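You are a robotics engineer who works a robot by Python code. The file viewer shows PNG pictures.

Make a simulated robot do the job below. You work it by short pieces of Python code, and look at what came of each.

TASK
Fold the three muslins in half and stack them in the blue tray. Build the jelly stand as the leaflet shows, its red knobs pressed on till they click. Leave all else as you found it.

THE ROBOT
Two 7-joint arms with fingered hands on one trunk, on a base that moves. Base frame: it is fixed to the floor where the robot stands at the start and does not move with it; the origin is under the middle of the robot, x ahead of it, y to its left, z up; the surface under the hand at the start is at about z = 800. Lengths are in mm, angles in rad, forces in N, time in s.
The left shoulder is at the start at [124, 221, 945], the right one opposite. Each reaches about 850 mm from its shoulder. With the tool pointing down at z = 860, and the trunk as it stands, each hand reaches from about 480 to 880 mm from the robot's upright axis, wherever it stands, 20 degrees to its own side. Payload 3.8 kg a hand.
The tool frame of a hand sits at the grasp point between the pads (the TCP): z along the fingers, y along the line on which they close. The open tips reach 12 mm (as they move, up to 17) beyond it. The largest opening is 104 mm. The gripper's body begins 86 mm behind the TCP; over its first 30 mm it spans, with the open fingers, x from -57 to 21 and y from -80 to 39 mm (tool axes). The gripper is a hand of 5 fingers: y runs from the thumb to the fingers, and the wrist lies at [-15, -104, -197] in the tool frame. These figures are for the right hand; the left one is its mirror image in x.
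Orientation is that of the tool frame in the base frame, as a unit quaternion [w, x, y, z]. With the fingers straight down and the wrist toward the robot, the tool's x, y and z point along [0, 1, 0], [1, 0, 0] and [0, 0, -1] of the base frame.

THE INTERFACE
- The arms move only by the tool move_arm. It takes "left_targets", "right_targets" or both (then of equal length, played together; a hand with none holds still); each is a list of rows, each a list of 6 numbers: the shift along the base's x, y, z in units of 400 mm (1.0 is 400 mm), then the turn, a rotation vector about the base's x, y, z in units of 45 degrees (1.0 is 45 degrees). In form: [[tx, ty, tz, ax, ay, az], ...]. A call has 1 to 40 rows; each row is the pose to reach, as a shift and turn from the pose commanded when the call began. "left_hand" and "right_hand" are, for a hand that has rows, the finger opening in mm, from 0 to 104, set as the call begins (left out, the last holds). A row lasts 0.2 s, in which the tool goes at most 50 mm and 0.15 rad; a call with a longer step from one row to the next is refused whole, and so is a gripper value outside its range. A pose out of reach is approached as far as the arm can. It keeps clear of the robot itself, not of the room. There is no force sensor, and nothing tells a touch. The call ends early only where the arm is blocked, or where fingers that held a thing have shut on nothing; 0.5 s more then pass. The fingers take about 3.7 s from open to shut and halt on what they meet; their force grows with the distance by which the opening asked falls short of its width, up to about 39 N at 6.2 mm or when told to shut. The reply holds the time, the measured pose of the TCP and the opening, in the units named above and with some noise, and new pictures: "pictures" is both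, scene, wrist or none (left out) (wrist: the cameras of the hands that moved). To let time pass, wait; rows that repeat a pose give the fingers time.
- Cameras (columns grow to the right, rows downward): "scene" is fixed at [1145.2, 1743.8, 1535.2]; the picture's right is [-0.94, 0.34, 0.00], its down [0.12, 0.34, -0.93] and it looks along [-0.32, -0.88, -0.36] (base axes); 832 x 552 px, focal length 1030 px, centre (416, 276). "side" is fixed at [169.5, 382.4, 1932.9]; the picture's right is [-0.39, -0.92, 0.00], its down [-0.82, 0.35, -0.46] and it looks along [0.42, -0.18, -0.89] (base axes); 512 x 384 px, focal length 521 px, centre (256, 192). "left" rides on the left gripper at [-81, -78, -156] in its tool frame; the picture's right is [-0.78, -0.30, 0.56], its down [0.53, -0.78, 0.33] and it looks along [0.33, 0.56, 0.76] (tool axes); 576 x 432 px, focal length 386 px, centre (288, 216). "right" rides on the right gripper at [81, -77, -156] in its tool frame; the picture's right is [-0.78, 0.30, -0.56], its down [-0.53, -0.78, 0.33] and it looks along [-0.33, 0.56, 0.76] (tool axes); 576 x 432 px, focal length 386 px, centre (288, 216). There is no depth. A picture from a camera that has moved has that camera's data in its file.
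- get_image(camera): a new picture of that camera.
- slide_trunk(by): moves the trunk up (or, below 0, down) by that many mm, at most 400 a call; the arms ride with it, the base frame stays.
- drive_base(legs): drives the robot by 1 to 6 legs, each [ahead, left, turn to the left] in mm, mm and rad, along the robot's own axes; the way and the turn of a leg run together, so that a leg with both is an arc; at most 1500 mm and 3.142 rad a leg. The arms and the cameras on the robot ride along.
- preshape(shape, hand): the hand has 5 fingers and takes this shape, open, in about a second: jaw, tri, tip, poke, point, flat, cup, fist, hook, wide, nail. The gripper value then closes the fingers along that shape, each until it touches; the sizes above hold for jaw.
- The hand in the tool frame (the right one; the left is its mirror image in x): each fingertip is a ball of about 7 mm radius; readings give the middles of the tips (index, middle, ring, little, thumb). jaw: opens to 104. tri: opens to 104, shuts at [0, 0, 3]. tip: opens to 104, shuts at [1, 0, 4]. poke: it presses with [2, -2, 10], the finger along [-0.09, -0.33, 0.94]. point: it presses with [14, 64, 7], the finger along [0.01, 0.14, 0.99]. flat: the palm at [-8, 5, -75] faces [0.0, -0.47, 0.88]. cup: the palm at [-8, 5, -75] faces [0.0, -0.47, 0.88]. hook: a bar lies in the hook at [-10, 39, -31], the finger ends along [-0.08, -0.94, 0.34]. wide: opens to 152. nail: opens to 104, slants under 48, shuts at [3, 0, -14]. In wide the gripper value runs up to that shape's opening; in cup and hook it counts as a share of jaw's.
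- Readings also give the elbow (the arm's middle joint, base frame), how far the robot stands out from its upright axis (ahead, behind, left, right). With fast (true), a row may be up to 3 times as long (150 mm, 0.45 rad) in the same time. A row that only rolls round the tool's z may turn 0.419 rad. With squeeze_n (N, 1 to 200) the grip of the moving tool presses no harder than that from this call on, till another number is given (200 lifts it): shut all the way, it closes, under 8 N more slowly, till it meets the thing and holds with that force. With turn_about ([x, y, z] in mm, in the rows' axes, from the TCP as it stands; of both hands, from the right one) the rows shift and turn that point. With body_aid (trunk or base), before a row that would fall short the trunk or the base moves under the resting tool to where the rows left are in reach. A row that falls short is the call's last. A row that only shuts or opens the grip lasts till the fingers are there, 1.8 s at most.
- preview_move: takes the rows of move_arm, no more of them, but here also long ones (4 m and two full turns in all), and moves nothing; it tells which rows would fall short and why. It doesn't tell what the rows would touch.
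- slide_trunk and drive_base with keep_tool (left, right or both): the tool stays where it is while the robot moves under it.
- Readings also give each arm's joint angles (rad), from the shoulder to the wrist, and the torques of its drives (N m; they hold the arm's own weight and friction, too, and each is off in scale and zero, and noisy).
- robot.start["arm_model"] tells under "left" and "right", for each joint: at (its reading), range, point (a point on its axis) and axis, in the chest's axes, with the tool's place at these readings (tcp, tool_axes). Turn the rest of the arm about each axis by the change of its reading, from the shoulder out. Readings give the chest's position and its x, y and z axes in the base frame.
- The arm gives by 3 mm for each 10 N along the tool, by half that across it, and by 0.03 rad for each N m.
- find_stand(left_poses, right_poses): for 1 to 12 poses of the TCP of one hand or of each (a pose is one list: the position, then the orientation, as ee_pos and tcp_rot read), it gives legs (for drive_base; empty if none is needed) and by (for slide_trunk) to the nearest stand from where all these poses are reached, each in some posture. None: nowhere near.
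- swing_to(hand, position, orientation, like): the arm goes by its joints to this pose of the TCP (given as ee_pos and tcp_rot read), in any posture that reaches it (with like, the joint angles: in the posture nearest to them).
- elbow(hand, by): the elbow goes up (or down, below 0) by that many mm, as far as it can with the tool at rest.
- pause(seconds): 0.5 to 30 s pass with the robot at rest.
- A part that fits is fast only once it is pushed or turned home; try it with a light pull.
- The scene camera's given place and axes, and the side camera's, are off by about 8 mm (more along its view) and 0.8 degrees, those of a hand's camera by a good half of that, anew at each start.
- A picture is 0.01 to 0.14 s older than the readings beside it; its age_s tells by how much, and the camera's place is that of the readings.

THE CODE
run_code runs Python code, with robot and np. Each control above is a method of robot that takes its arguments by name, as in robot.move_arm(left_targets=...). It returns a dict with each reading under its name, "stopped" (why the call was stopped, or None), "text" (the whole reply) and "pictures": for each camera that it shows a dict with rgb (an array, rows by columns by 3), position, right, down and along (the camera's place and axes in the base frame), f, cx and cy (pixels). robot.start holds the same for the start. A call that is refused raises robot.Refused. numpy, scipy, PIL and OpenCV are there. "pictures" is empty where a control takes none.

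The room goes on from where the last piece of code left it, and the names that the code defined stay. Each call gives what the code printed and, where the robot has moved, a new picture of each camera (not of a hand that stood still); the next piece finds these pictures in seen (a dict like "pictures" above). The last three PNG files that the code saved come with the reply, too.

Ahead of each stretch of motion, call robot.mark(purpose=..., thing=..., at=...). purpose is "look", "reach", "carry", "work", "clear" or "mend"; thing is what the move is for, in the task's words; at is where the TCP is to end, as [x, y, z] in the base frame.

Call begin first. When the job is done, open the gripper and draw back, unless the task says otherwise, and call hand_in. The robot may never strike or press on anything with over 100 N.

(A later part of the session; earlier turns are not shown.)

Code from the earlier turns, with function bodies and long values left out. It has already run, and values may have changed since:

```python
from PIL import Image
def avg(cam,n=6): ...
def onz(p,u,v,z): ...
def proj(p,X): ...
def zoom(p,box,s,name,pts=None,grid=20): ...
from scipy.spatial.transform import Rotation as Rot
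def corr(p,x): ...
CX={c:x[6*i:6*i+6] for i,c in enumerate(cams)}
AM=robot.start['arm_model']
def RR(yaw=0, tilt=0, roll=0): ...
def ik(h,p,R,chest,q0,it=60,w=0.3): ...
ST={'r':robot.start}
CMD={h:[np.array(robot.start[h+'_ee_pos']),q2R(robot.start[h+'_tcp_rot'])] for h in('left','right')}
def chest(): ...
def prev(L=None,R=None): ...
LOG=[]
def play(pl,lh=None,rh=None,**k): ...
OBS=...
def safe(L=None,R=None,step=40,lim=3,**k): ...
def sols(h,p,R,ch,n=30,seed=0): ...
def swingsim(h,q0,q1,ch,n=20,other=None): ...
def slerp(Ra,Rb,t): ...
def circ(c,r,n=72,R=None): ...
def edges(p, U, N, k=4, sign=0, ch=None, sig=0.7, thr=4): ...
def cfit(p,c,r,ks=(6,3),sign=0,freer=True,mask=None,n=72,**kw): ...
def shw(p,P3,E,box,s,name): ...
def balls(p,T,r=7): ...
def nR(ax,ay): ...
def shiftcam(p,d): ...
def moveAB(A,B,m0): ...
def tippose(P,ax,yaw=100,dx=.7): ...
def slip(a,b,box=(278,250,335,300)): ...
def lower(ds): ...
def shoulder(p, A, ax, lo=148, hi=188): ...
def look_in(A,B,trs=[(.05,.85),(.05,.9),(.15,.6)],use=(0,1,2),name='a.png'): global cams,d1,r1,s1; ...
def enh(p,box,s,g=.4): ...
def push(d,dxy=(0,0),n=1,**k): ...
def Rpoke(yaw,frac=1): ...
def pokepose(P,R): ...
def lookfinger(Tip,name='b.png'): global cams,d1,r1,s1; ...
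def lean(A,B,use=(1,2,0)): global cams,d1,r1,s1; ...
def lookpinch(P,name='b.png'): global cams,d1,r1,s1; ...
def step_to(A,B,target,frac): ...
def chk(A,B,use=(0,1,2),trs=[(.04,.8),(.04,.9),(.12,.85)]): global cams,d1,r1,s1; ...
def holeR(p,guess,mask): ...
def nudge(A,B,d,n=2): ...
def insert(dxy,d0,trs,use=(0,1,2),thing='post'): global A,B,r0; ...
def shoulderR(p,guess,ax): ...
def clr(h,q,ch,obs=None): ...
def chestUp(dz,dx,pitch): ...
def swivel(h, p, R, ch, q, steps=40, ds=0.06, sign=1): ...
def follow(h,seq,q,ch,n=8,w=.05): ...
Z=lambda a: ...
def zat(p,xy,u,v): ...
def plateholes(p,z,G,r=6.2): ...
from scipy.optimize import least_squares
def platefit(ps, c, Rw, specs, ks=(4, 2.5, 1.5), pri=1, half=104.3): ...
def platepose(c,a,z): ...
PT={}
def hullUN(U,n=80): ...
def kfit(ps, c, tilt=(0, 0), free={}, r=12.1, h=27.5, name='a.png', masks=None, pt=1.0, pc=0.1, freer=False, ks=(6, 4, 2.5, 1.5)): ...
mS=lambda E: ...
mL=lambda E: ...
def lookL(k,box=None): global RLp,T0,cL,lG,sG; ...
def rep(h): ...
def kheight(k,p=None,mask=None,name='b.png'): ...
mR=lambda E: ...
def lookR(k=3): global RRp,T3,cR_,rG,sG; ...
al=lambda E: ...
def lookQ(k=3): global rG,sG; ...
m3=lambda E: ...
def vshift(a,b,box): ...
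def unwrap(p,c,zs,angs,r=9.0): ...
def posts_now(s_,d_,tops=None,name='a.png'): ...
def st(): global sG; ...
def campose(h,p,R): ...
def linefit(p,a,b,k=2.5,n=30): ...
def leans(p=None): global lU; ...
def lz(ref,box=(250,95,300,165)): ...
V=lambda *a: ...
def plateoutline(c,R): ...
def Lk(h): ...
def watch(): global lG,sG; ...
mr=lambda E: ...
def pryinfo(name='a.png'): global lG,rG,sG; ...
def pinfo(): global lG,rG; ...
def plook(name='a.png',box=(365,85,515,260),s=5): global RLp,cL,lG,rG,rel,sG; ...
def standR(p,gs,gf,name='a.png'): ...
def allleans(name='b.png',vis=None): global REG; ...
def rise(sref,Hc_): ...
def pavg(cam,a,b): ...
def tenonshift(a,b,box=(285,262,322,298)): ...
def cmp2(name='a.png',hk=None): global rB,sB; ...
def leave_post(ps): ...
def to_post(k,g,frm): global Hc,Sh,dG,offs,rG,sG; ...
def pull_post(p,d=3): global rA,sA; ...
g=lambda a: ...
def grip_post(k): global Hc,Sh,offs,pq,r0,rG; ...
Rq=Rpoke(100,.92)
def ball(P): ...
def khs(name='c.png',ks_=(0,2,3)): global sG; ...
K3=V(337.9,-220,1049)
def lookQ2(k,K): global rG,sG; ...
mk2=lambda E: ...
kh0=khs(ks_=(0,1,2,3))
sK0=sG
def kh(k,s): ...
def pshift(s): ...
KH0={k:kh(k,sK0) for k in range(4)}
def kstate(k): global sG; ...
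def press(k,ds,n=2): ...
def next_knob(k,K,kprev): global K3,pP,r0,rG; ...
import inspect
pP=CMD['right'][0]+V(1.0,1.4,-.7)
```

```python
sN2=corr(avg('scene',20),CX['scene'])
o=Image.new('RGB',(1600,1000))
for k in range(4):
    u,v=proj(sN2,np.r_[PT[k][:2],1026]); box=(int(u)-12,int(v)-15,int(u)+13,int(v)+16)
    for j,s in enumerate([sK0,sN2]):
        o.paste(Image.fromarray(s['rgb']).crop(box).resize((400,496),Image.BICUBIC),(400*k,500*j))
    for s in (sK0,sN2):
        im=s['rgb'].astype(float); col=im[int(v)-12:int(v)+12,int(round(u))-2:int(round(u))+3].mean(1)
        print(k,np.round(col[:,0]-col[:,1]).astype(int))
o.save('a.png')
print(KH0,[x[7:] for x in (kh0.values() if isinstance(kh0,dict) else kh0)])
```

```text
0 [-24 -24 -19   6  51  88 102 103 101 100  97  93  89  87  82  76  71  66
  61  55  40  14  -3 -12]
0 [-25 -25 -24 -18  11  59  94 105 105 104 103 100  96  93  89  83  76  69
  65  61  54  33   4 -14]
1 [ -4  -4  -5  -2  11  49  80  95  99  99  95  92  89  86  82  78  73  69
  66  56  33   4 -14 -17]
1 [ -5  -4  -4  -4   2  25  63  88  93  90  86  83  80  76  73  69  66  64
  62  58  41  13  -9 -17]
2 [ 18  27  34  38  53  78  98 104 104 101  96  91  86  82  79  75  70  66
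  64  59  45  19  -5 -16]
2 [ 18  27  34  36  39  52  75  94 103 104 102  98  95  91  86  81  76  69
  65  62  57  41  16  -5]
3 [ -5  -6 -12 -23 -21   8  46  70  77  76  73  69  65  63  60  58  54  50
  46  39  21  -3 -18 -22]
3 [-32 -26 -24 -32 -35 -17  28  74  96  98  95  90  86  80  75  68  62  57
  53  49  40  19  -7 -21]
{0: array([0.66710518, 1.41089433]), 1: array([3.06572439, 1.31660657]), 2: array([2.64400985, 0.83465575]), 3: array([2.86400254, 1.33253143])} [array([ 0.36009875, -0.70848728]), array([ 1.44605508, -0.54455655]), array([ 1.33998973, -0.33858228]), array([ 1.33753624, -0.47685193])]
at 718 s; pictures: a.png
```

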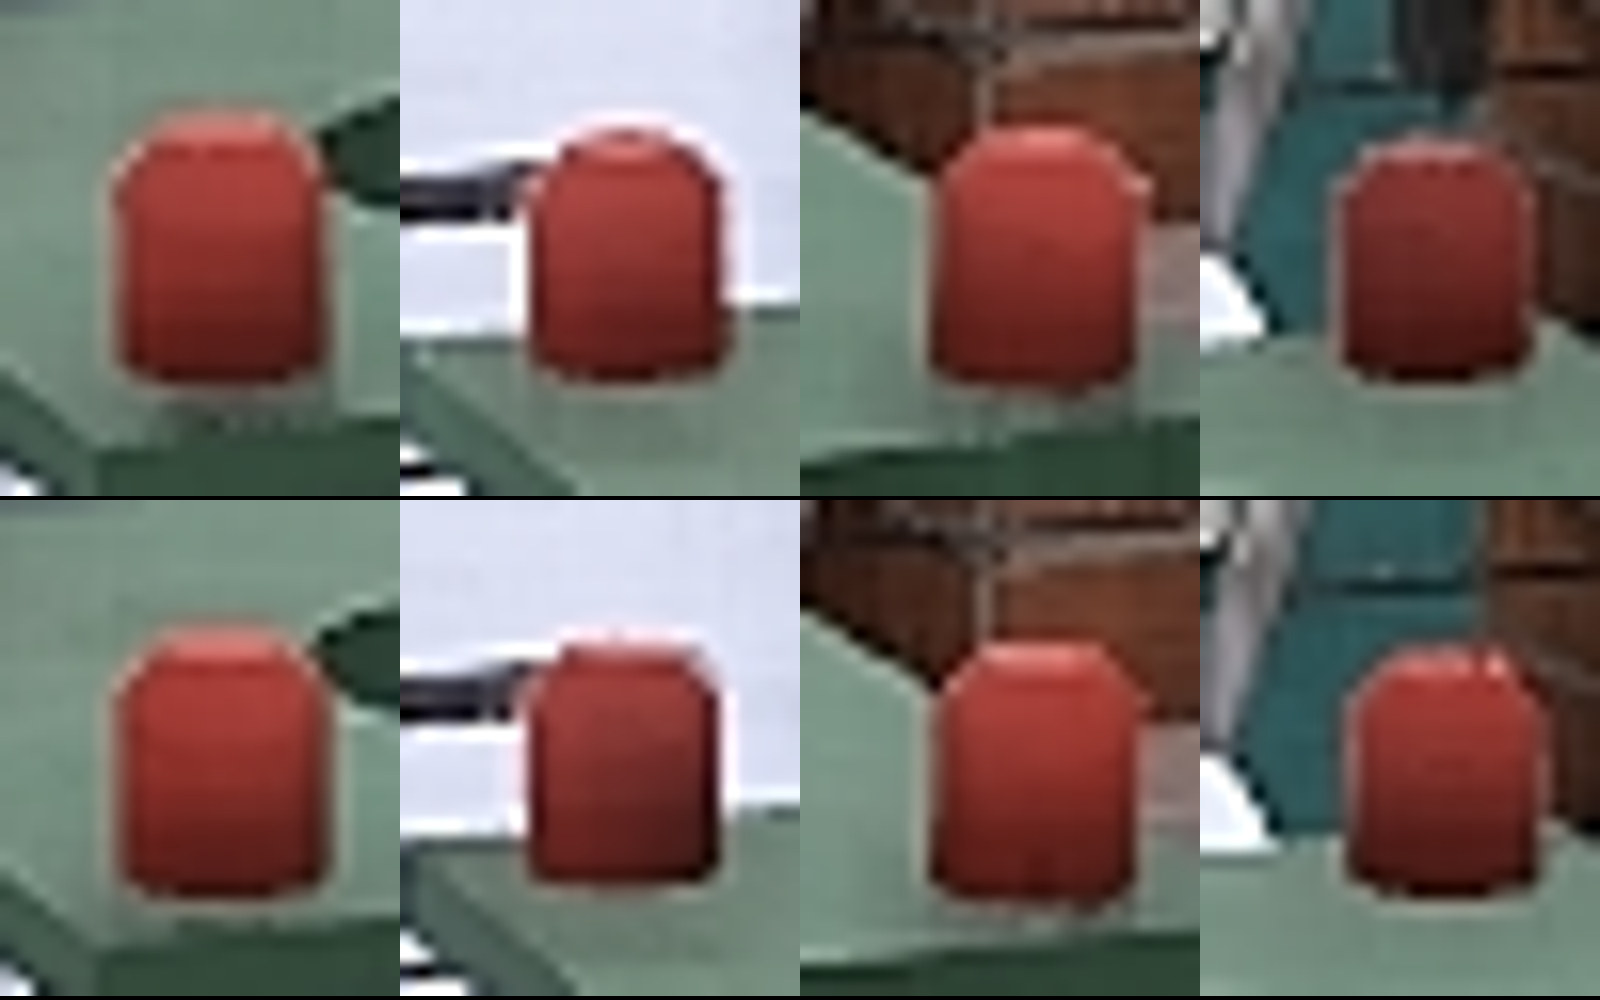

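```python
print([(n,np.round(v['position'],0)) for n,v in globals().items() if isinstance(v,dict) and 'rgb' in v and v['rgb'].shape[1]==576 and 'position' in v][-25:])
rK=corr(avg('right',8),CX['right'])
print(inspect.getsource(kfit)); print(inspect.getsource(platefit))
x,e=kfit([rK],V(498.9,-219.4,1021),r=12.75,h=27.8,pc=.05,pt=1.5,ks=(8,6,4,2.5,1.5),name='b.png'); print(x.round(2),e, onz(rK,*proj(rK,x[:3]+nR(-x[4],x[3])[:,2]*14),1035.2), rK['position'])
zoom(rK,(0,40,340,420),3,'a.png',grid=0)
```

```text
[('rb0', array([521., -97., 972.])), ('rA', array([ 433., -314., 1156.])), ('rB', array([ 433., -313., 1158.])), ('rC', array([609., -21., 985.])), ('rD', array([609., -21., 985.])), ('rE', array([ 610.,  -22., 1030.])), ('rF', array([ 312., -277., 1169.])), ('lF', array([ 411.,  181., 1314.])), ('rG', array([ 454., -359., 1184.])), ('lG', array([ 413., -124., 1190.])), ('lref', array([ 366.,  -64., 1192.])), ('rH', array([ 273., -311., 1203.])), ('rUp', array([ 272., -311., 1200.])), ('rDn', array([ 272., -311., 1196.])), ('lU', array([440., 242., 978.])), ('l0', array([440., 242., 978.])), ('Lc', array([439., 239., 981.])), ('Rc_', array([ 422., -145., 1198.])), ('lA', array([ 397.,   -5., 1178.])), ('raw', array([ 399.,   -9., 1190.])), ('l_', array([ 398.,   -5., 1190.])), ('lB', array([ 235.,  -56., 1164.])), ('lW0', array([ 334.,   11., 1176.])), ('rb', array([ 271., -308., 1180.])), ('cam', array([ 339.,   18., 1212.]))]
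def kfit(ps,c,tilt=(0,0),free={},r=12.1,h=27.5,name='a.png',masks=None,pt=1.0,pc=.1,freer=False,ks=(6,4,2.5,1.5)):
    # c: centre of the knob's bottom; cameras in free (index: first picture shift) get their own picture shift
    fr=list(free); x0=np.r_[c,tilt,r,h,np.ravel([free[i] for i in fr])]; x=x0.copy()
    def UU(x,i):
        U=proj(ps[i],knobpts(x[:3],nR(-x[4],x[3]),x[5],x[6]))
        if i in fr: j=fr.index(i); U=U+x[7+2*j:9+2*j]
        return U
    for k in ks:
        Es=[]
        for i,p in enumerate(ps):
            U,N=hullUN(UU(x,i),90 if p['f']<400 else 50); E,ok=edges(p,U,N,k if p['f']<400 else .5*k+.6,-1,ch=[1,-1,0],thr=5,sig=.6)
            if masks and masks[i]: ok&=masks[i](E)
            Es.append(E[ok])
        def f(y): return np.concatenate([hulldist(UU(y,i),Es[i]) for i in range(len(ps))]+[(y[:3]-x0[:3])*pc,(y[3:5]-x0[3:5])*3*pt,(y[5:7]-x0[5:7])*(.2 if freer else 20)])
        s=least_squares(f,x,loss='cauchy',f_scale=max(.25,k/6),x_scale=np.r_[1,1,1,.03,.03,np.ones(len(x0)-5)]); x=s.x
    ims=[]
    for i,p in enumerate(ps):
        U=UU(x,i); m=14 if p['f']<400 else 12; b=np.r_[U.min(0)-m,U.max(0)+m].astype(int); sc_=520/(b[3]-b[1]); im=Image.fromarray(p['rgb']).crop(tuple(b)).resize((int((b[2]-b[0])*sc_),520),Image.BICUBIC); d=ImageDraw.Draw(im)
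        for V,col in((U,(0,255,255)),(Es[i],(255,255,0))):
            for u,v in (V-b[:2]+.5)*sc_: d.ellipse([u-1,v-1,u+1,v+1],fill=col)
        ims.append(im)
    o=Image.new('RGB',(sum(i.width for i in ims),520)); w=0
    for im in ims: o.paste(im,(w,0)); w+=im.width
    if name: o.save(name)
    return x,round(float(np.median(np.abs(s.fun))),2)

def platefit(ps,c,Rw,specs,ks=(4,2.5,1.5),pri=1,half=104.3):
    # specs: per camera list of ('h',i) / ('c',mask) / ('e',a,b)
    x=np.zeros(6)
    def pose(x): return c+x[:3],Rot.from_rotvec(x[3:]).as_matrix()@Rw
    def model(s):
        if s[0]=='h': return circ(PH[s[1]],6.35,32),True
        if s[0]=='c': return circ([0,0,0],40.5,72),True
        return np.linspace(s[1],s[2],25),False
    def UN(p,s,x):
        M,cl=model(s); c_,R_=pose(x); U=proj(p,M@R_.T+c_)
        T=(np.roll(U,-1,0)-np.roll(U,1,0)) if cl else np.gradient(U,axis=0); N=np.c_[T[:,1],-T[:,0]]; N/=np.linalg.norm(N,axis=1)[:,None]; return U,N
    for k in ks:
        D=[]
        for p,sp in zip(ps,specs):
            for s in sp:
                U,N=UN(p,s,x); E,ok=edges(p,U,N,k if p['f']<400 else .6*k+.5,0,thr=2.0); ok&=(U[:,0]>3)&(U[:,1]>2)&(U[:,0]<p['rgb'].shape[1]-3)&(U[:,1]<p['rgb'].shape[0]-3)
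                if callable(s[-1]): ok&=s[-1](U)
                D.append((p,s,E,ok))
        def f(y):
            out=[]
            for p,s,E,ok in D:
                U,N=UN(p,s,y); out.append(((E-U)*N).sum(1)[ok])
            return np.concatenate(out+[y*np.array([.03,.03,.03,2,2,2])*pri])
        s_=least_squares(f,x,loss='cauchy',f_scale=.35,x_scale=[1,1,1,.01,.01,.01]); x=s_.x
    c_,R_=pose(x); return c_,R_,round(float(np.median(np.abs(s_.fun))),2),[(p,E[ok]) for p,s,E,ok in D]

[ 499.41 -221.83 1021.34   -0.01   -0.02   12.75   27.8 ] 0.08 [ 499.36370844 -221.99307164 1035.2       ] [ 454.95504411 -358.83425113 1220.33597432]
at 718 s; pictures: b.png, a.png
```

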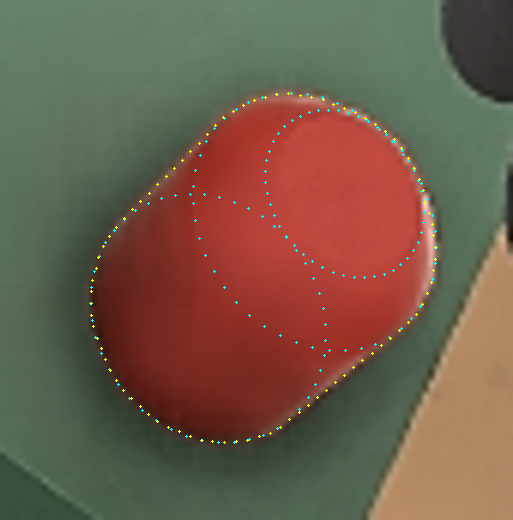

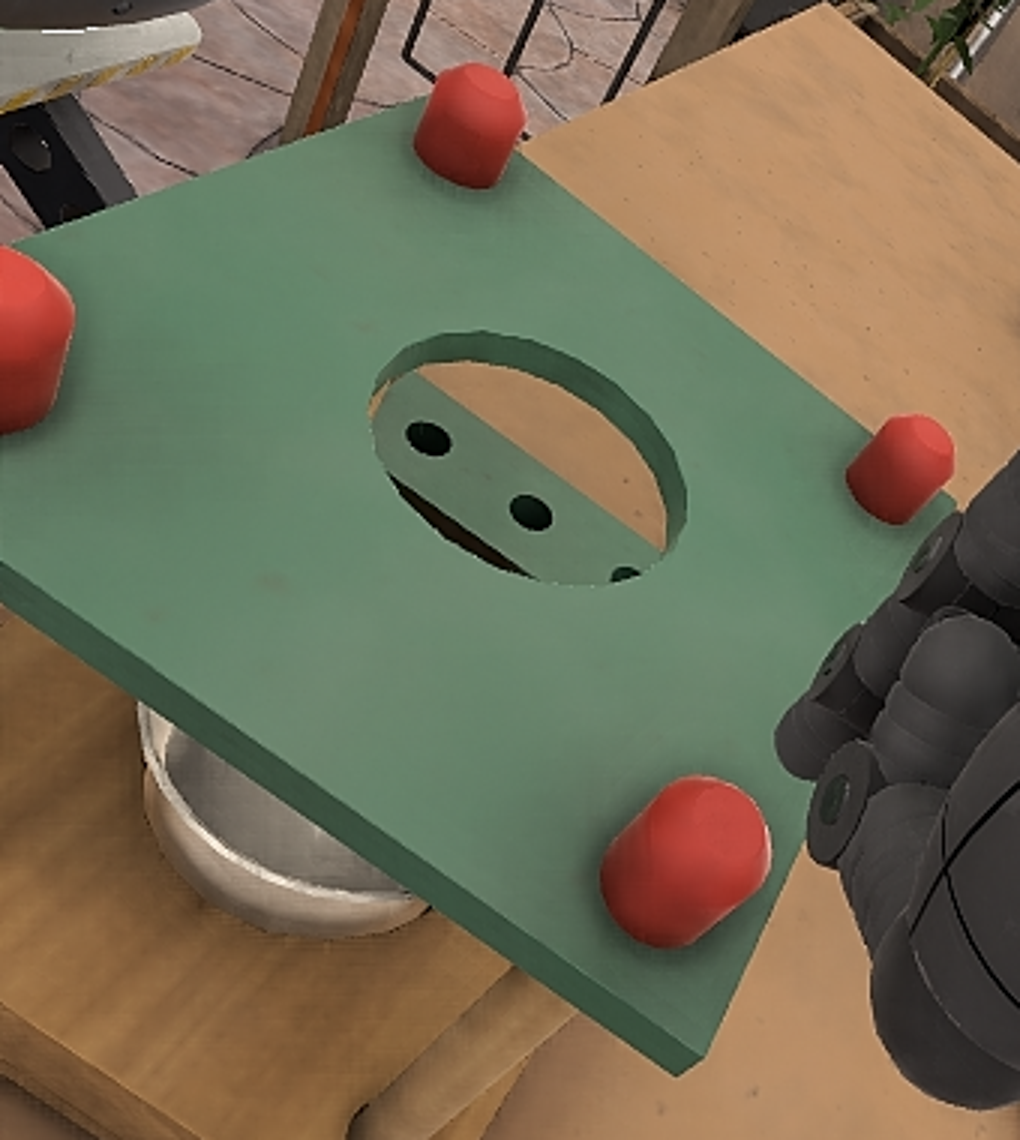

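```python
lN=corr(avg('left',12),CX['left']); dN=corr(avg('side',12),CX['side'])
zoom(lN,(300,310,440,432),7,'a.png',grid=0)
zoom(dN,(120,110,310,245),7,'b.png',grid=0)
zoom(sN2,(240,240,320,340),8,'c.png',grid=0)
print(lN['position'])
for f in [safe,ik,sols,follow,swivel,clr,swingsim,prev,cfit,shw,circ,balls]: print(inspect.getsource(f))
print(OBS)
```

```text
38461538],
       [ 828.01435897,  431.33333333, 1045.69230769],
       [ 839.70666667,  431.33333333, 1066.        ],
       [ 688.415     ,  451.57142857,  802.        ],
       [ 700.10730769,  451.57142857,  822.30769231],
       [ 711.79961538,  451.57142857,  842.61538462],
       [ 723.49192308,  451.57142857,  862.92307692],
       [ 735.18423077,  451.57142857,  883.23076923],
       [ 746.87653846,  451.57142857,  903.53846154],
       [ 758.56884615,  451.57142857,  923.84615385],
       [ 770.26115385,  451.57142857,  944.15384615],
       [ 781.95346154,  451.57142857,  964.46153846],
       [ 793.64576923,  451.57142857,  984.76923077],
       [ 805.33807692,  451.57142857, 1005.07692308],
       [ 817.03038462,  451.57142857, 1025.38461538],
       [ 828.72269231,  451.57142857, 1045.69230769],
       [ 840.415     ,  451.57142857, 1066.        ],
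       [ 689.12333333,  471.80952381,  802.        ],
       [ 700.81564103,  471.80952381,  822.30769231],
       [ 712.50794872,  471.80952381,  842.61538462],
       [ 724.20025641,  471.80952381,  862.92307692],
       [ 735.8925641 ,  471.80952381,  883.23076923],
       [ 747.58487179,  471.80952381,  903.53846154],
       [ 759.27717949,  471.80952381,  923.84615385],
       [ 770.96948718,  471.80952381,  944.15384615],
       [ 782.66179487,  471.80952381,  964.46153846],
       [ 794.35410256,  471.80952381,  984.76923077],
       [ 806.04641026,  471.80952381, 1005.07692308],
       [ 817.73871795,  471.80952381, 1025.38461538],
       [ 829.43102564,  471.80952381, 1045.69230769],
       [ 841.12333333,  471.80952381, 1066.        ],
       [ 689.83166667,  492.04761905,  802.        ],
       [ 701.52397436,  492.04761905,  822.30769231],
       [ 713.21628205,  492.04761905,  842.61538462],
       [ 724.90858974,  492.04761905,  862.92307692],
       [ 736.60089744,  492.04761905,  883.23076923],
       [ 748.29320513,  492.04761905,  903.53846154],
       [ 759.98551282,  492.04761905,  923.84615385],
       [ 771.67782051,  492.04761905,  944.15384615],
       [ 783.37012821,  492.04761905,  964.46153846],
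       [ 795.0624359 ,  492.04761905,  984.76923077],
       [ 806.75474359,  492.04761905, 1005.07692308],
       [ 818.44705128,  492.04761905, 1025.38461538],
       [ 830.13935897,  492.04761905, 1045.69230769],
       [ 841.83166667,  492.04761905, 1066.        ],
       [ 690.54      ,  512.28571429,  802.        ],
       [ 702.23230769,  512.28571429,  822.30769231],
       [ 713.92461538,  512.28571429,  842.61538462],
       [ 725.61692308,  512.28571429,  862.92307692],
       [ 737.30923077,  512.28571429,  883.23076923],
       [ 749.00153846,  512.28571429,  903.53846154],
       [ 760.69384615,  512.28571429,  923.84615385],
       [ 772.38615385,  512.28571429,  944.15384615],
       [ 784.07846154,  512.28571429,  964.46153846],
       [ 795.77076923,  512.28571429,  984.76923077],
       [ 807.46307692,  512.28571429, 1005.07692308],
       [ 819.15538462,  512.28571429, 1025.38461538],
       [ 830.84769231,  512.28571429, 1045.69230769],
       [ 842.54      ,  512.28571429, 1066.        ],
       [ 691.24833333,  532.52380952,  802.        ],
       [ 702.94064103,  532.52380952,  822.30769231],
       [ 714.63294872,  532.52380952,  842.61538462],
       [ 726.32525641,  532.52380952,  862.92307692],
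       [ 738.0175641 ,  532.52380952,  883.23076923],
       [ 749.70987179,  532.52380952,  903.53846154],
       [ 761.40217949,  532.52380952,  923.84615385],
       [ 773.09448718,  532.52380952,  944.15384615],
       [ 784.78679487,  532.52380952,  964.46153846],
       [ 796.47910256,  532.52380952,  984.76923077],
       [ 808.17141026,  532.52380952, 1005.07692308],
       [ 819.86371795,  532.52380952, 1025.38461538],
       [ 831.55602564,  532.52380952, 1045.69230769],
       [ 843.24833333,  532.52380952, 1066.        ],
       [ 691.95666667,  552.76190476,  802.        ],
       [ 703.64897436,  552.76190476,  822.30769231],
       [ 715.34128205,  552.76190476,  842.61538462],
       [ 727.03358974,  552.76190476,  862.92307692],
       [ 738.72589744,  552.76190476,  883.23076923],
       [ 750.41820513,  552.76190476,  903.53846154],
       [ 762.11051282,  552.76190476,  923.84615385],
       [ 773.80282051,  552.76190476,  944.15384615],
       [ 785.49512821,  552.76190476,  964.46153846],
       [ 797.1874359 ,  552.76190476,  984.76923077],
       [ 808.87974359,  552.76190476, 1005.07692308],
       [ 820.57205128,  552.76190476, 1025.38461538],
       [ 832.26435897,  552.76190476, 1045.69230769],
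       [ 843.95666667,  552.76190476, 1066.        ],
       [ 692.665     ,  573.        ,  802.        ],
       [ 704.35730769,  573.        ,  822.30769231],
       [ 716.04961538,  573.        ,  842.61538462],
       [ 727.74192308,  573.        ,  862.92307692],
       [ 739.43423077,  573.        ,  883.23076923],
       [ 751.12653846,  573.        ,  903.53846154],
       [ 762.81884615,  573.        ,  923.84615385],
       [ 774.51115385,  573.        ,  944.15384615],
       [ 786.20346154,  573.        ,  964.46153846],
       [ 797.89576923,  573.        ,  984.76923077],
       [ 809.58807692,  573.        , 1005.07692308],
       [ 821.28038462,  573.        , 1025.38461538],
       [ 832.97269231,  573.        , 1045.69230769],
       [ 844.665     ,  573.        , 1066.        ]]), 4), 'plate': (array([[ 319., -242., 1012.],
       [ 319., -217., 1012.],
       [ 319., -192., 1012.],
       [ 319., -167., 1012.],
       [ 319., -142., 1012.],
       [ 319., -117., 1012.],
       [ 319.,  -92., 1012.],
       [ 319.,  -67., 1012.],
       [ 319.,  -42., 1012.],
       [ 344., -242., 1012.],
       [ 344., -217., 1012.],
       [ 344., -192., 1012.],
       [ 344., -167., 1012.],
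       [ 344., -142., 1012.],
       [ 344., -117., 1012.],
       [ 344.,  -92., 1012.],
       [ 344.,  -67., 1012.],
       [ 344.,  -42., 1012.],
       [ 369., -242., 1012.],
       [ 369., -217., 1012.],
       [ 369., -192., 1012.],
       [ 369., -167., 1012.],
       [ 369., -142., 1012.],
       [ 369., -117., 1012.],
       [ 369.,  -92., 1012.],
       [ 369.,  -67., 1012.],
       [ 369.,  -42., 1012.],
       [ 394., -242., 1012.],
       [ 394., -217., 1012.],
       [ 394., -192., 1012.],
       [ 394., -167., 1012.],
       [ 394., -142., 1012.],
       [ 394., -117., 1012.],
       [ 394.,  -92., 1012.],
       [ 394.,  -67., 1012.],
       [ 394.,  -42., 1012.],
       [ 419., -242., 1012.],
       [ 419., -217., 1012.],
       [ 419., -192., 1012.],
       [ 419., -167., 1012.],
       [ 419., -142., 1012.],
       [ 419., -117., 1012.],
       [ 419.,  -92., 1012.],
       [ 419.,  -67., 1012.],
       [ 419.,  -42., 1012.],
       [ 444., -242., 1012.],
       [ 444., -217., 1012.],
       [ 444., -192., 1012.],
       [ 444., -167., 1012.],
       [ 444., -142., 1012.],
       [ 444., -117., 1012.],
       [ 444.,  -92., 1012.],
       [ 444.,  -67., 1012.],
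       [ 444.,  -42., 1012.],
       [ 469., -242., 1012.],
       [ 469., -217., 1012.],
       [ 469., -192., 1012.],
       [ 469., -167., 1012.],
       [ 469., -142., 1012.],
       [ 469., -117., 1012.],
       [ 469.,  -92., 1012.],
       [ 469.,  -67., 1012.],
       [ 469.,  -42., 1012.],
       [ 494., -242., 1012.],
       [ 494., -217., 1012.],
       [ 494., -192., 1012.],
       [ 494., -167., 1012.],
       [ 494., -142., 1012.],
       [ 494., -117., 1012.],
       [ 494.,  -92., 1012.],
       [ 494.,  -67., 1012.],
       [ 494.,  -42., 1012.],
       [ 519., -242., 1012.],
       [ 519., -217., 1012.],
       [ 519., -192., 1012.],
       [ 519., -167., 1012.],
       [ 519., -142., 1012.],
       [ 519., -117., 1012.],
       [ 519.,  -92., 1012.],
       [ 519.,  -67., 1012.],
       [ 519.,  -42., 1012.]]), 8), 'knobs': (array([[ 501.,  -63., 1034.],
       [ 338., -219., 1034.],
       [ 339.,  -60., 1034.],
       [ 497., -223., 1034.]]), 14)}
at 718 s; pictures: a.png, b.png, c.png
```

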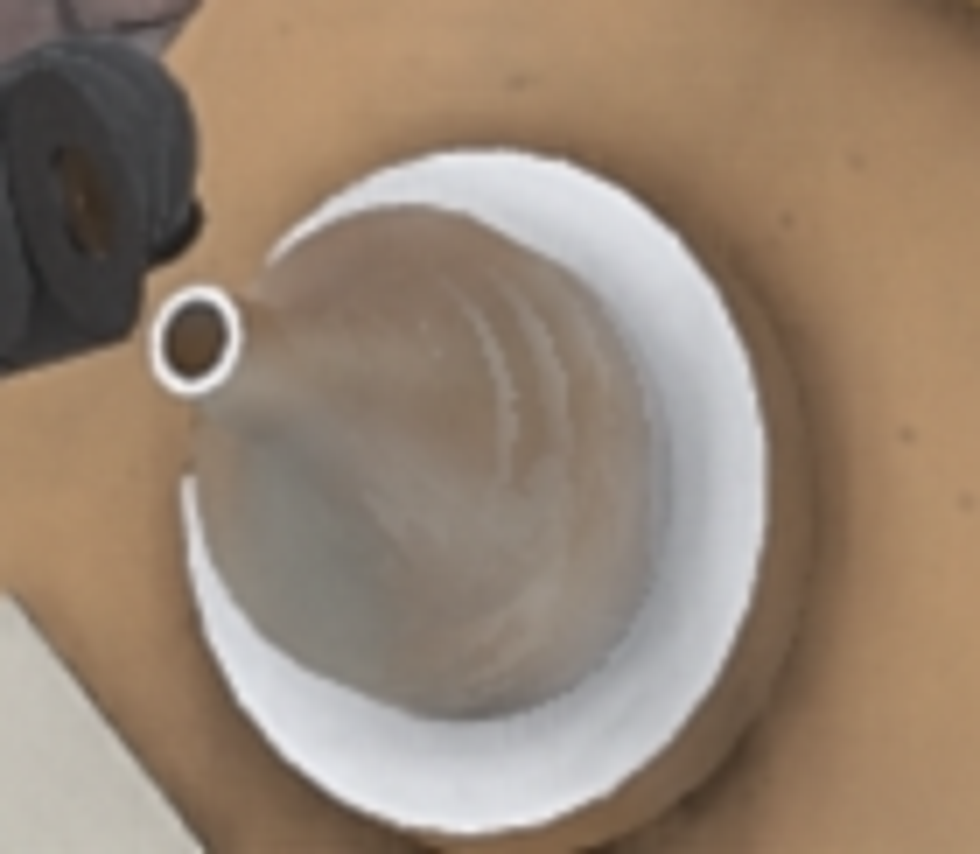

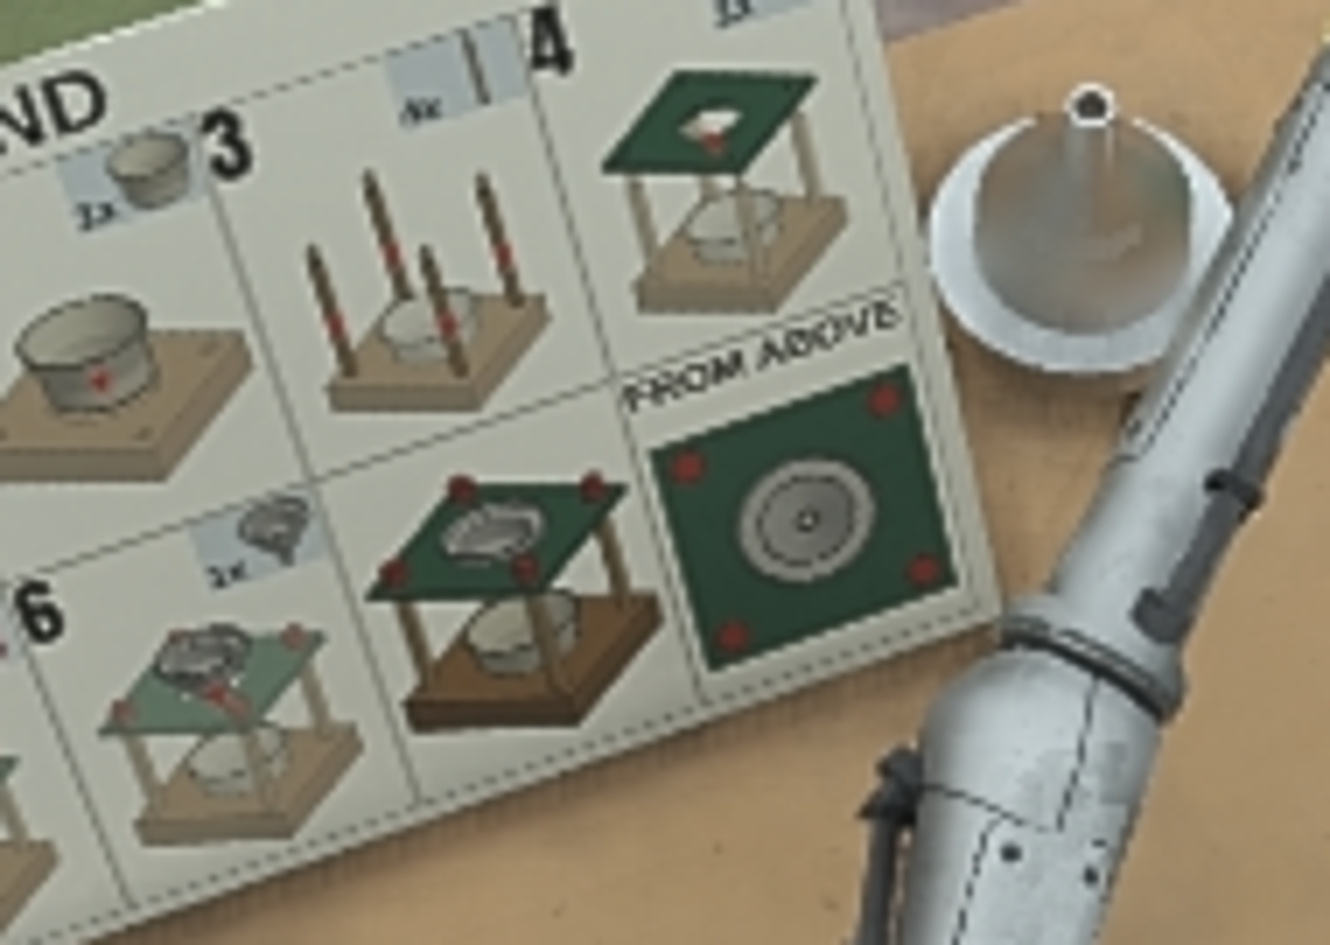

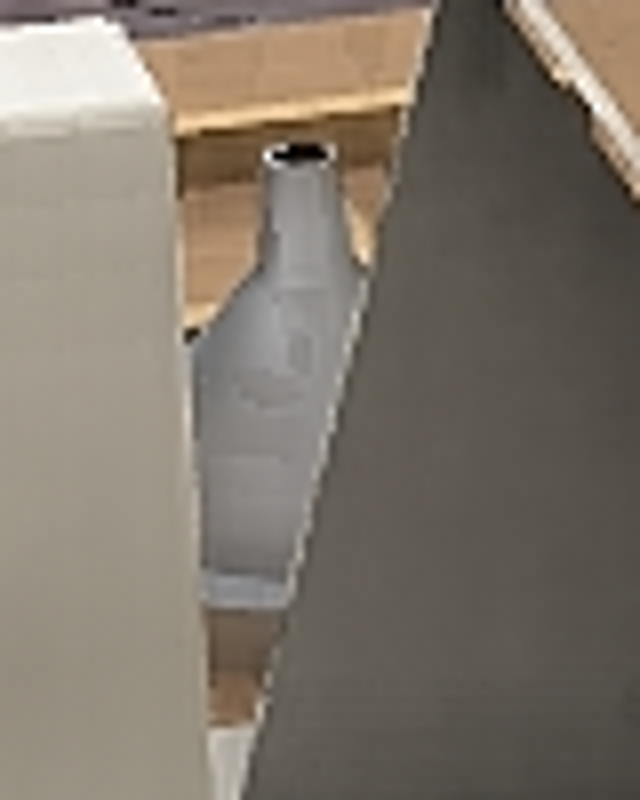

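```python
import collections
D_=collections.defaultdict(list)
for h,s,g,T in LOG:
    if s in('wide','tri','jaw'): D_[(h,s,int(round(g/6)*6))].append(T)
for k in sorted(D_):
    if k[2]>=72: print(k,len(D_[k]),np.median(D_[k],0).round(0).astype(int).tolist())
zoom(sN2,(280,30,400,140),9,'a.png',grid=0)
```

```text
('left', 'jaw', 96) 4 [[-6, 58, 3], [11, 59, 4], [27, 58, 0], [43, 56, -19], [0, -59, 1]]
('left', 'jaw', 102) 2 [[-7, 58, 3], [11, 59, 5], [28, 60, 0], [43, 57, -20], [0, -59, 2]]
('left', 'tri', 72) 3 [[-8, 45, 4], [8, 44, 3], [25, -7, -55], [37, -8, -61], [0, -45, 3]]
('left', 'tri', 78) 1 [[-8, 46, 4], [9, 46, 3], [25, -7, -55], [37, -8, -62], [0, -48, 4]]
('left', 'tri', 90) 1 [[-9, 50, 4], [9, 50, 4], [26, -8, -54], [36, -8, -62], [0, -51, 2]]
('left', 'tri', 96) 1 [[-8, 58, 4], [9, 58, 4], [25, -8, -52], [36, -9, -57], [0, -58, 3]]
('left', 'tri', 102) 1 [[-8, 58, 4], [9, 59, 5], [25, -8, -50], [36, -9, -55], [0, -59, 2]]
('right', 'jaw', 96) 1 [[12, 57, 4], [-13, 57, 3], [-28, 51, 2], [-43, 49, -14], [-2, -57, 2]]
('right', 'jaw', 102) 6 [[7, 59, 2], [-11, 59, 4], [-28, 60, -1], [-43, 58, -19], [0, -59, 1]]
('right', 'tri', 78) 1 [[9, 42, 5], [-9, 43, 4], [-26, -7, -57], [-36, -8, -64], [0, -43, 4]]
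('right', 'tri', 84) 2 [[8, 48, 5], [-10, 48, 4], [-25, -7, -57], [-37, -8, -63], [0, -49, 3]]
('right', 'tri', 90) 1 [[9, 51, 4], [-10, 52, 4], [-25, -8, -55], [-36, -8, -61], [0, -51, 3]]
('right', 'tri', 96) 3 [[8, 54, 4], [-9, 56, 4], [-25, -7, -55], [-36, -9, -62], [0, -58, 2]]
('right', 'tri', 102) 4 [[8, 58, 3], [-9, 59, 4], [-25, -7, -55], [-37, -10, -62], [0, -59, 2]]
('right', 'wide', 132) 1 [[7, 68, -4], [-12, 61, 3], [-26, 62, -1], [-43, 56, -20], [1, -82, -14]]
('right', 'wide', 150) 5 [[6, 82, -14], [-11, 83, -13], [-27, 83, -17], [-45, 77, -36], [0, -84, -15]]
at 718 s; pictures: a.png
```

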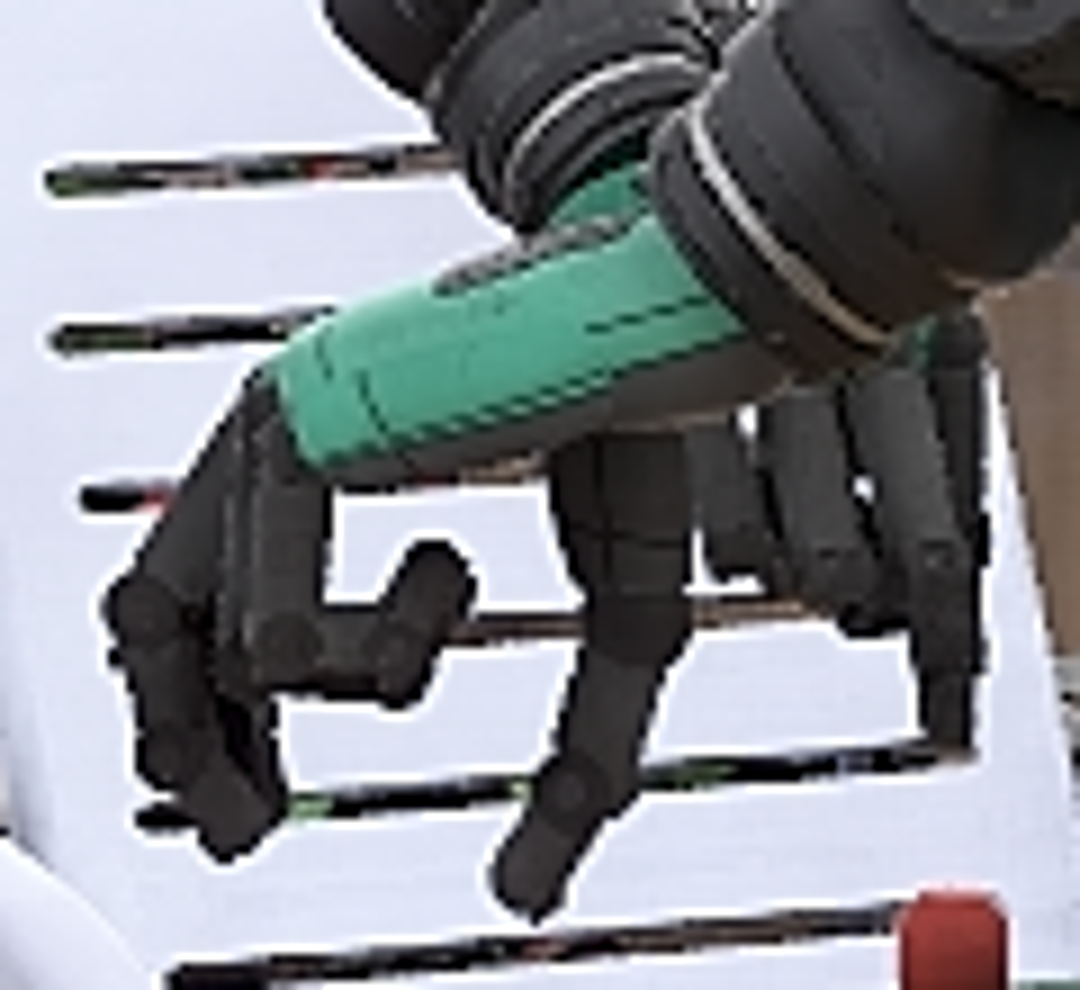

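```python
def cirfit(ps,c,r,Rw=np.eye(3),masks=None,ks=(6,4,2.5,1.5),sign=0,pri=(.01,.01,.01,.01),n=72,thr=4):
    x0=np.r_[c,r].astype(float); x=x0.copy()
    def UN(p,x):
        U=proj(p,circ(x[:3],x[3],n,Rw)); T=np.roll(U,-1,0)-np.roll(U,1,0); N=np.c_[T[:,1],-T[:,0]]; N/=np.linalg.norm(N,axis=1)[:,None]
        if ((U-U.mean(0))*N).sum()<0: N=-N
        return U,N
    for k in ks:
        D=[]
        for i,p in enumerate(ps):
            U,N=UN(p,x); E,ok=edges(p,U,N,k,sign,thr=thr)
            if masks and masks[i]: ok&=masks[i](U)
            D.append((p,E,ok))
        def f(y):
            o=[]
            for p,E,ok in D: U,N=UN(p,y); o.append(((E-U)*N).sum(1)[ok])
            return np.concatenate(o+[(y-x0)*np.array(pri)])
        s=least_squares(f,x,loss='cauchy',f_scale=.4); x=s.x
    return x,round(float(np.median(np.abs(s.fun))),2),[E[ok] for p,E,ok in D]
c0=onz(lN,368,380,817); print(c0, onz(lN,327.7,358,899.5), onz(dN,274.5,143,816), onz(dN,275.3,124.5,898))
xf,e,E=cirfit([lN],c0,56,masks=[lambda U:(U[:,0]>340)|(U[:,1]>380)],sign=-1,pri=(.01,.01,5,.01)); print('flange',xf.round(1),e)
xs,e2,E2=cirfit([lN],onz(lN,327.7,358,899.5),8,sign=-1,ks=(1.5,1.2,1),pri=(.01,.01,5,.01),n=24); print('tip',xs.round(1),e2)
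for z in (895,897,899,901,903): print(z,onz(lN,*proj(lN,xs[:3]),z).round(1))
F0=xf[:3].copy()
def funnel(c,Rw=np.eye(3),prof=None):
    return [circ(c+Rw[:,2]*h,r,60,Rw) for h,r in (prof or FP)]
FP=[(-13,56),(0,56),(0,39),(26,39),(54,11),(83,8.5)]
a=shw(lN,funnel(F0),E[0],(300,310,440,432),7,'a.png')
b=shw(sN2,funnel(F0-[0,0,1]),None,(240,240,320,340),8,'b.png')
b=shw(dN,funnel(F0-[0,0,1]),None,(245,110,310,175),12,'c.png')
```

```text
[790.26620017  59.85844236 817.        ] [797.91812556  59.17597623 899.5       ] [804.374516    58.49084499 816.        ] [804.93532855  59.31396861 898.        ]
flange [796.2  59.7 817.   56.1] 0.1
tip [798.3  59.5 899.5   8.4] 0.06
895 [801.4  60.4 895. ]
897 [800.  60. 897.]
899 [798.6  59.6 899. ]
901 [797.3  59.2 901. ]
903 [795.9  58.8 903. ]
at 718 s; pictures: a.png, b.png, c.png
```

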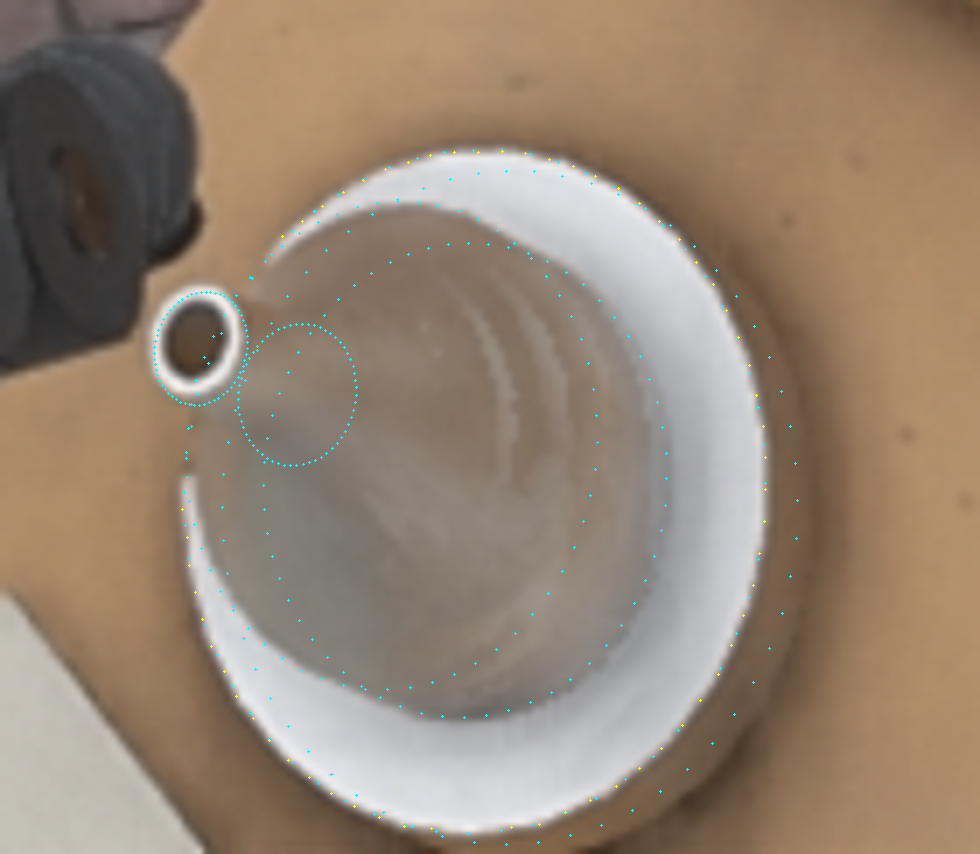

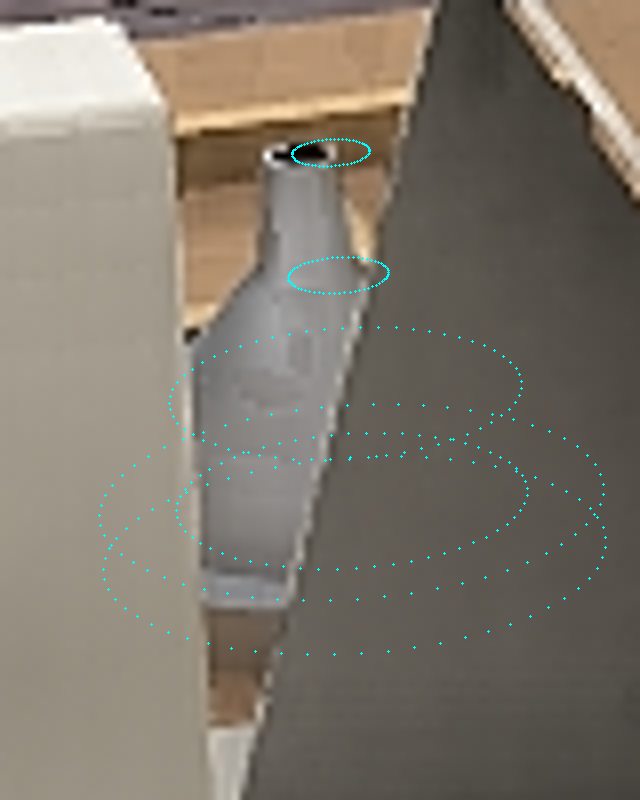

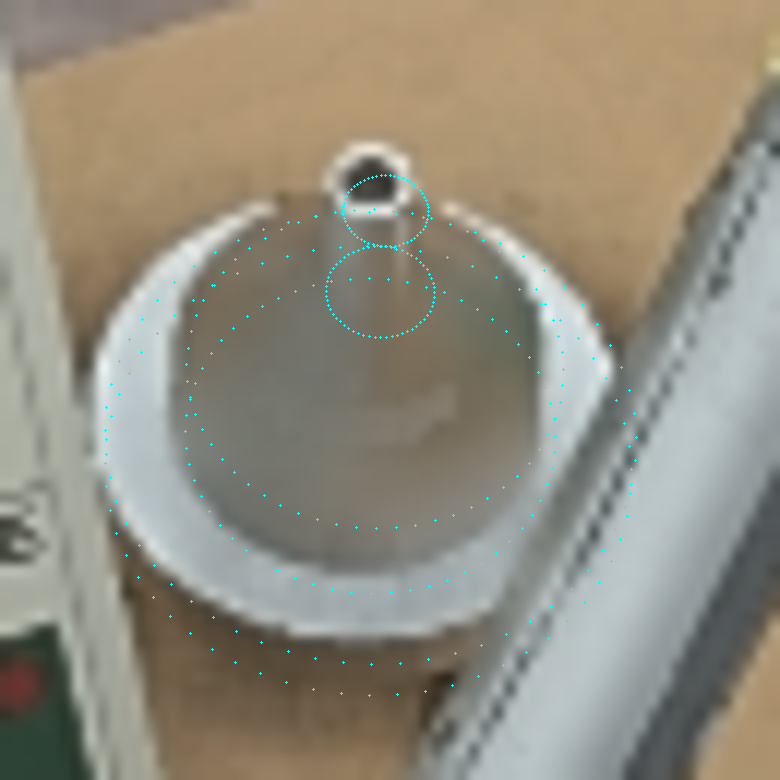

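```python
print(np.round(AM['left']['range'],2).tolist(), np.round(AM['right']['range'],2).tolist())
ch=chest(); qL=np.array(ST['r']['left_joint angles']) if 'left_joint angles' in ST['r'] else None
print([k for k in ST['r'] if k.startswith('left')])
X=lambda d:Rot.from_euler('x',d,degrees=True).as_matrix()
print(ch[0], qL)
```

```text
[[-1.15, 2.97], [-0.4, 2.57], [-2.57, 2.57], [0.03, 2.51], [-2.86, 2.86], [-2.01, 2.01], [-3.0, 3.0]] [[-1.15, 2.97], [-0.4, 2.57], [-2.57, 2.57], [0.03, 2.51], [-2.86, 2.86], [-2.01, 2.01], [-3.0, 3.0]]
['left_ee_pos', 'left_tcp_rot', 'left_finger_gap', 'left_shape', 'left_fingertips', 'left_joint angles', 'left_joint torques', 'left_elbow']
[  79.1   21.3 1078.7] [ 2.443  0.36  -1.834  1.283  1.81  -0.918  0.449]
at 718 s; pictures: none, as the robot has not moved
```

```python
qR=np.array(ST['r']['right_joint angles'])
def fol(h,seq,q,n=6,w=.05):
    mn=9;em=0;c=(1e9,);out=[]
    for (p0,R0_),(p1,R1) in zip(seq[:-1],seq[1:]):
        for t in np.linspace(0,1,n+1)[1:]:
            q,e,mg,Pn=ik(h,p0+t*(p1-p0),slerp(R0_,R1,t),ch,q,it=12,w=w); mn=min(mn,mg.min()); em=max(em,e); c=min(c,clr(h,q,ch))
    return q,round(em,1),round(mn,2),Pn[3].round(),c
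G=V(798,60,836)
QG={}
for yl in (-45,-30,-15,0,15):
    o=fol('left',[tuple(CMD['left']),(G+[0,0,110],RR(yl)),(G,RR(yl))],qL); QG[yl]=o[0]; print(yl,o[0].round(2),o[1:])
for yl in (-30,0):
  for Fc in (V(600,-20,1150),V(540,20,1180),V(480,60,1180)):
    for phi in (90,60,45):
      for yl2 in (-30,0,30):
        a=X(phi)[:,2]; o=fol('left',[(G,RR(yl)),(G+[0,0,120],RR(yl)),(Fc-19*a,X(phi-180)@RR(yl2))],QG[yl])
        if yl==-30: print(yl,Fc,phi,yl2,o[0].round(2),o[1:])
```

```text
-45 [ 1.74 -0.1  -1.54  0.12  1.93 -0.98 -0.7 ] (np.float64(10.3), np.float64(0.03), array([ 404.,  186., 1052.]), (-7, 'palm_o', 'leaflet'))
-30 [ 1.8   0.11 -1.74  0.59  1.76 -0.82 -0.08] (np.float64(0.0), np.float64(0.48), array([ 410.,  246., 1062.]), (6, 'palm_o', 'leaflet'))
-15 [ 1.86  0.12 -1.87  0.71  1.59 -0.81  0.41] (np.float64(0.0), np.float64(0.5), array([ 410.,  250., 1076.]), (17, 'palm_o', 'leaflet'))
0 [ 1.89  0.06 -1.95  0.71  1.46 -0.89  0.8 ] (np.float64(0.0), np.float64(0.44), array([ 410.,  235., 1082.]), (24, 'palm_o', 'leaflet'))
15 [ 1.88 -0.04 -1.99  0.6   1.4  -1.01  1.06] (np.float64(0.0), np.float64(0.33), array([ 408.,  205., 1078.]), (23, 'palm_o', 'leaflet'))
-30 [ 600.  -20. 1150.] 90 -30 [ 1.35  0.82 -0.99  1.93  2.19 -0.02  0.31] (np.float64(0.0), np.float64(0.47), array([318., 440., 988.]), (10, 'palm_o', 'leaflet'))
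-30 [ 600.  -20. 1150.] 90 0 [ 1.8   0.94 -1.37  1.99  1.01 -0.22  2.19] (np.float64(0.0), np.float64(0.47), array([ 311.,  462., 1074.]), (10, 'palm_o', 'leaflet'))
-30 [ 600.  -20. 1150.] 90 30 [ 2.09  0.91 -1.55  1.92  1.75 -0.48  2.07] (np.float64(0.0), np.float64(0.47), array([ 310.,  456., 1126.]), (10, 'palm_o', 'leaflet'))
-30 [ 600.  -20. 1150.] 60 -30 [ 0.68  0.12 -0.4   1.84  2.43 -0.24 -0.4 ] (np.float64(0.0), np.float64(0.43), array([266., 267., 818.]), (10, 'palm_o', 'leaflet'))
-30 [ 600.  -20. 1150.] 60 0 [ 1.08  0.68 -0.86  1.98  2.38  0.15  0.59] (np.float64(0.0), np.float64(0.47), array([309., 409., 923.]), (10, 'palm_o', 'leaflet'))
-30 [ 600.  -20. 1150.] 60 30 [ 1.65  0.91 -1.38  1.99  2.34  0.05  1.45] (np.float64(0.0), np.float64(0.47), array([ 316.,  457., 1044.]), (10, 'palm_o', 'leaflet'))
-30 [ 600.  -20. 1150.] 45 -30 [ 0.55 -0.21 -0.29  1.74  2.53 -0.43 -0.64] (np.float64(0.0), np.float64(0.19), array([232., 173., 809.]), (10, 'palm_o', 'leaflet'))
-30 [ 600.  -20. 1150.] 45 0 [ 0.71  0.25 -0.54  1.92  2.5  -0.03  0.16] (np.float64(0.0), np.float64(0.33), array([270., 300., 826.]), (10, 'palm_o', 'leaflet'))
-30 [ 600.  -20. 1150.] 45 30 [ 1.08  0.67 -0.87  1.96  2.57  0.01  0.96] (np.float64(0.0), np.float64(0.3), array([310., 408., 922.]), (10, 'palm_o', 'leaflet'))
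-30 [ 540.   20. 1180.] 90 -30 [ 1.44  1.09 -1.03  2.17  2.24  0.05  0.45] (np.float64(0.0), np.float64(0.34), array([ 267.,  491., 1028.]), (10, 'palm_o', 'leaflet'))
-30 [ 540.   20. 1180.] 90 0 [ 2.05  1.18 -1.52  2.21  1.16 -0.21  2.21] (np.float64(0.0), np.float64(0.3), array([ 250.,  502., 1104.]), (10, 'palm_o', 'leaflet'))
-30 [ 540.   20. 1180.] 90 30 [ 2.15  1.12 -1.47  2.11  1.83 -0.57  2.09] (np.float64(0.0), np.float64(0.4), array([ 259.,  493., 1124.]), (10, 'palm_o', 'leaflet'))
-30 [ 540.   20. 1180.] 60 -30 [ 0.61  0.35 -0.4   2.14  2.42 -0.08 -0.23] (np.float64(0.0), np.float64(0.37), array([244., 334., 821.]), (10, 'palm_o', 'leaflet'))
-30 [ 540.   20. 1180.] 60 0 [ 1.12  0.96 -0.88  2.25  2.45  0.27  0.7 ] (np.float64(0.0), np.float64(0.26), array([271., 470., 967.]), (10, 'palm_o', 'leaflet'))
-30 [ 540.   20. 1180.] 60 30 [ 1.84  1.16 -1.49  2.23  2.38  0.08  1.55] (np.float64(0.0), np.float64(0.28), array([ 259.,  499., 1077.]), (10, 'palm_o', 'leaflet'))
-30 [ 540.   20. 1180.] 45 -30 [ 0.44 -0.06 -0.33  2.06  2.48 -0.25 -0.48] (np.float64(0.0), np.float64(0.34), array([204., 216., 790.]), (10, 'palm_o', 'leaflet'))
-30 [ 540.   20. 1180.] 45 0 [ 0.67  0.5  -0.53  2.21  2.54  0.13  0.29] (np.float64(0.0), np.float64(0.27), array([249., 369., 840.]), (10, 'palm_o', 'leaflet'))
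-30 [ 540.   20. 1180.] 45 30 [ 1.06  0.92 -0.81  2.23  2.67  0.1   1.01] (np.float64(0.0), np.float64(0.19), array([271., 463., 952.]), (10, 'palm_o', 'leaflet'))
-30 [ 480.   60. 1180.] 90 -30 [ 0.95  1.28 -0.51  2.39  2.58 -0.01  0.15] (np.float64(0.0), np.float64(0.13), array([ 199.,  519., 1013.]), (10, 'palm_o', 'leaflet'))
-30 [ 480.   60. 1180.] 90 0 [ 2.05  1.45 -1.46  2.41  1.53 -0.22  1.9 ] (np.float64(0.0), np.float64(0.1), array([ 178.,  529., 1089.]), (10, 'palm_o', 'leaflet'))
-30 [ 480.   60. 1180.] 90 30 [ 2.16  1.37 -1.4   2.31  1.95 -0.63  2.04] (np.float64(0.0), np.float64(0.2), array([ 196.,  523., 1105.]), (10, 'palm_o', 'leaflet'))
-30 [ 480.   60. 1180.] 60 -30 [ 0.41  0.5  -0.27  2.38  2.55 -0.05 -0.27] (np.float64(0.0), np.float64(0.13), array([189., 377., 819.]), (10, 'palm_o', 'leaflet'))
-30 [ 480.   60. 1180.] 60 0 [ 0.67  1.09 -0.43  2.48  2.63  0.2   0.52] (np.float64(0.0), np.float64(0.03), array([201., 496., 948.]), (10, 'palm_o', 'leaflet'))
-30 [ 480.   60. 1180.] 60 30 [ 1.44  1.42 -1.06  2.45  2.63  0.    1.3 ] (np.float64(0.0), np.float64(0.07), array([ 186.,  527., 1058.]), (10, 'palm_o', 'leaflet'))
-30 [ 480.   60. 1180.] 45 -30 [ 0.27  0.09 -0.3   2.32  2.55 -0.2  -0.46] (np.float64(0.0), np.float64(0.19), array([154., 260., 779.]), (10, 'palm_o', 'leaflet'))
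-30 [ 480.   60. 1180.] 45 0 [ 0.43  0.63 -0.36  2.45  2.69  0.13  0.19] (np.float64(0.0), np.float64(0.06), array([189., 405., 836.]), (10, 'palm_o', 'leaflet'))
-30 [ 480.   60. 1180.] 45 30 [ 0.68  1.09 -0.45  2.46  2.83  0.06  0.89] (np.float64(0.0), np.float64(0.03), array([203., 495., 947.]), (10, 'palm_o', 'leaflet'))
at 718 s; pictures: none, as the robot has not moved
```

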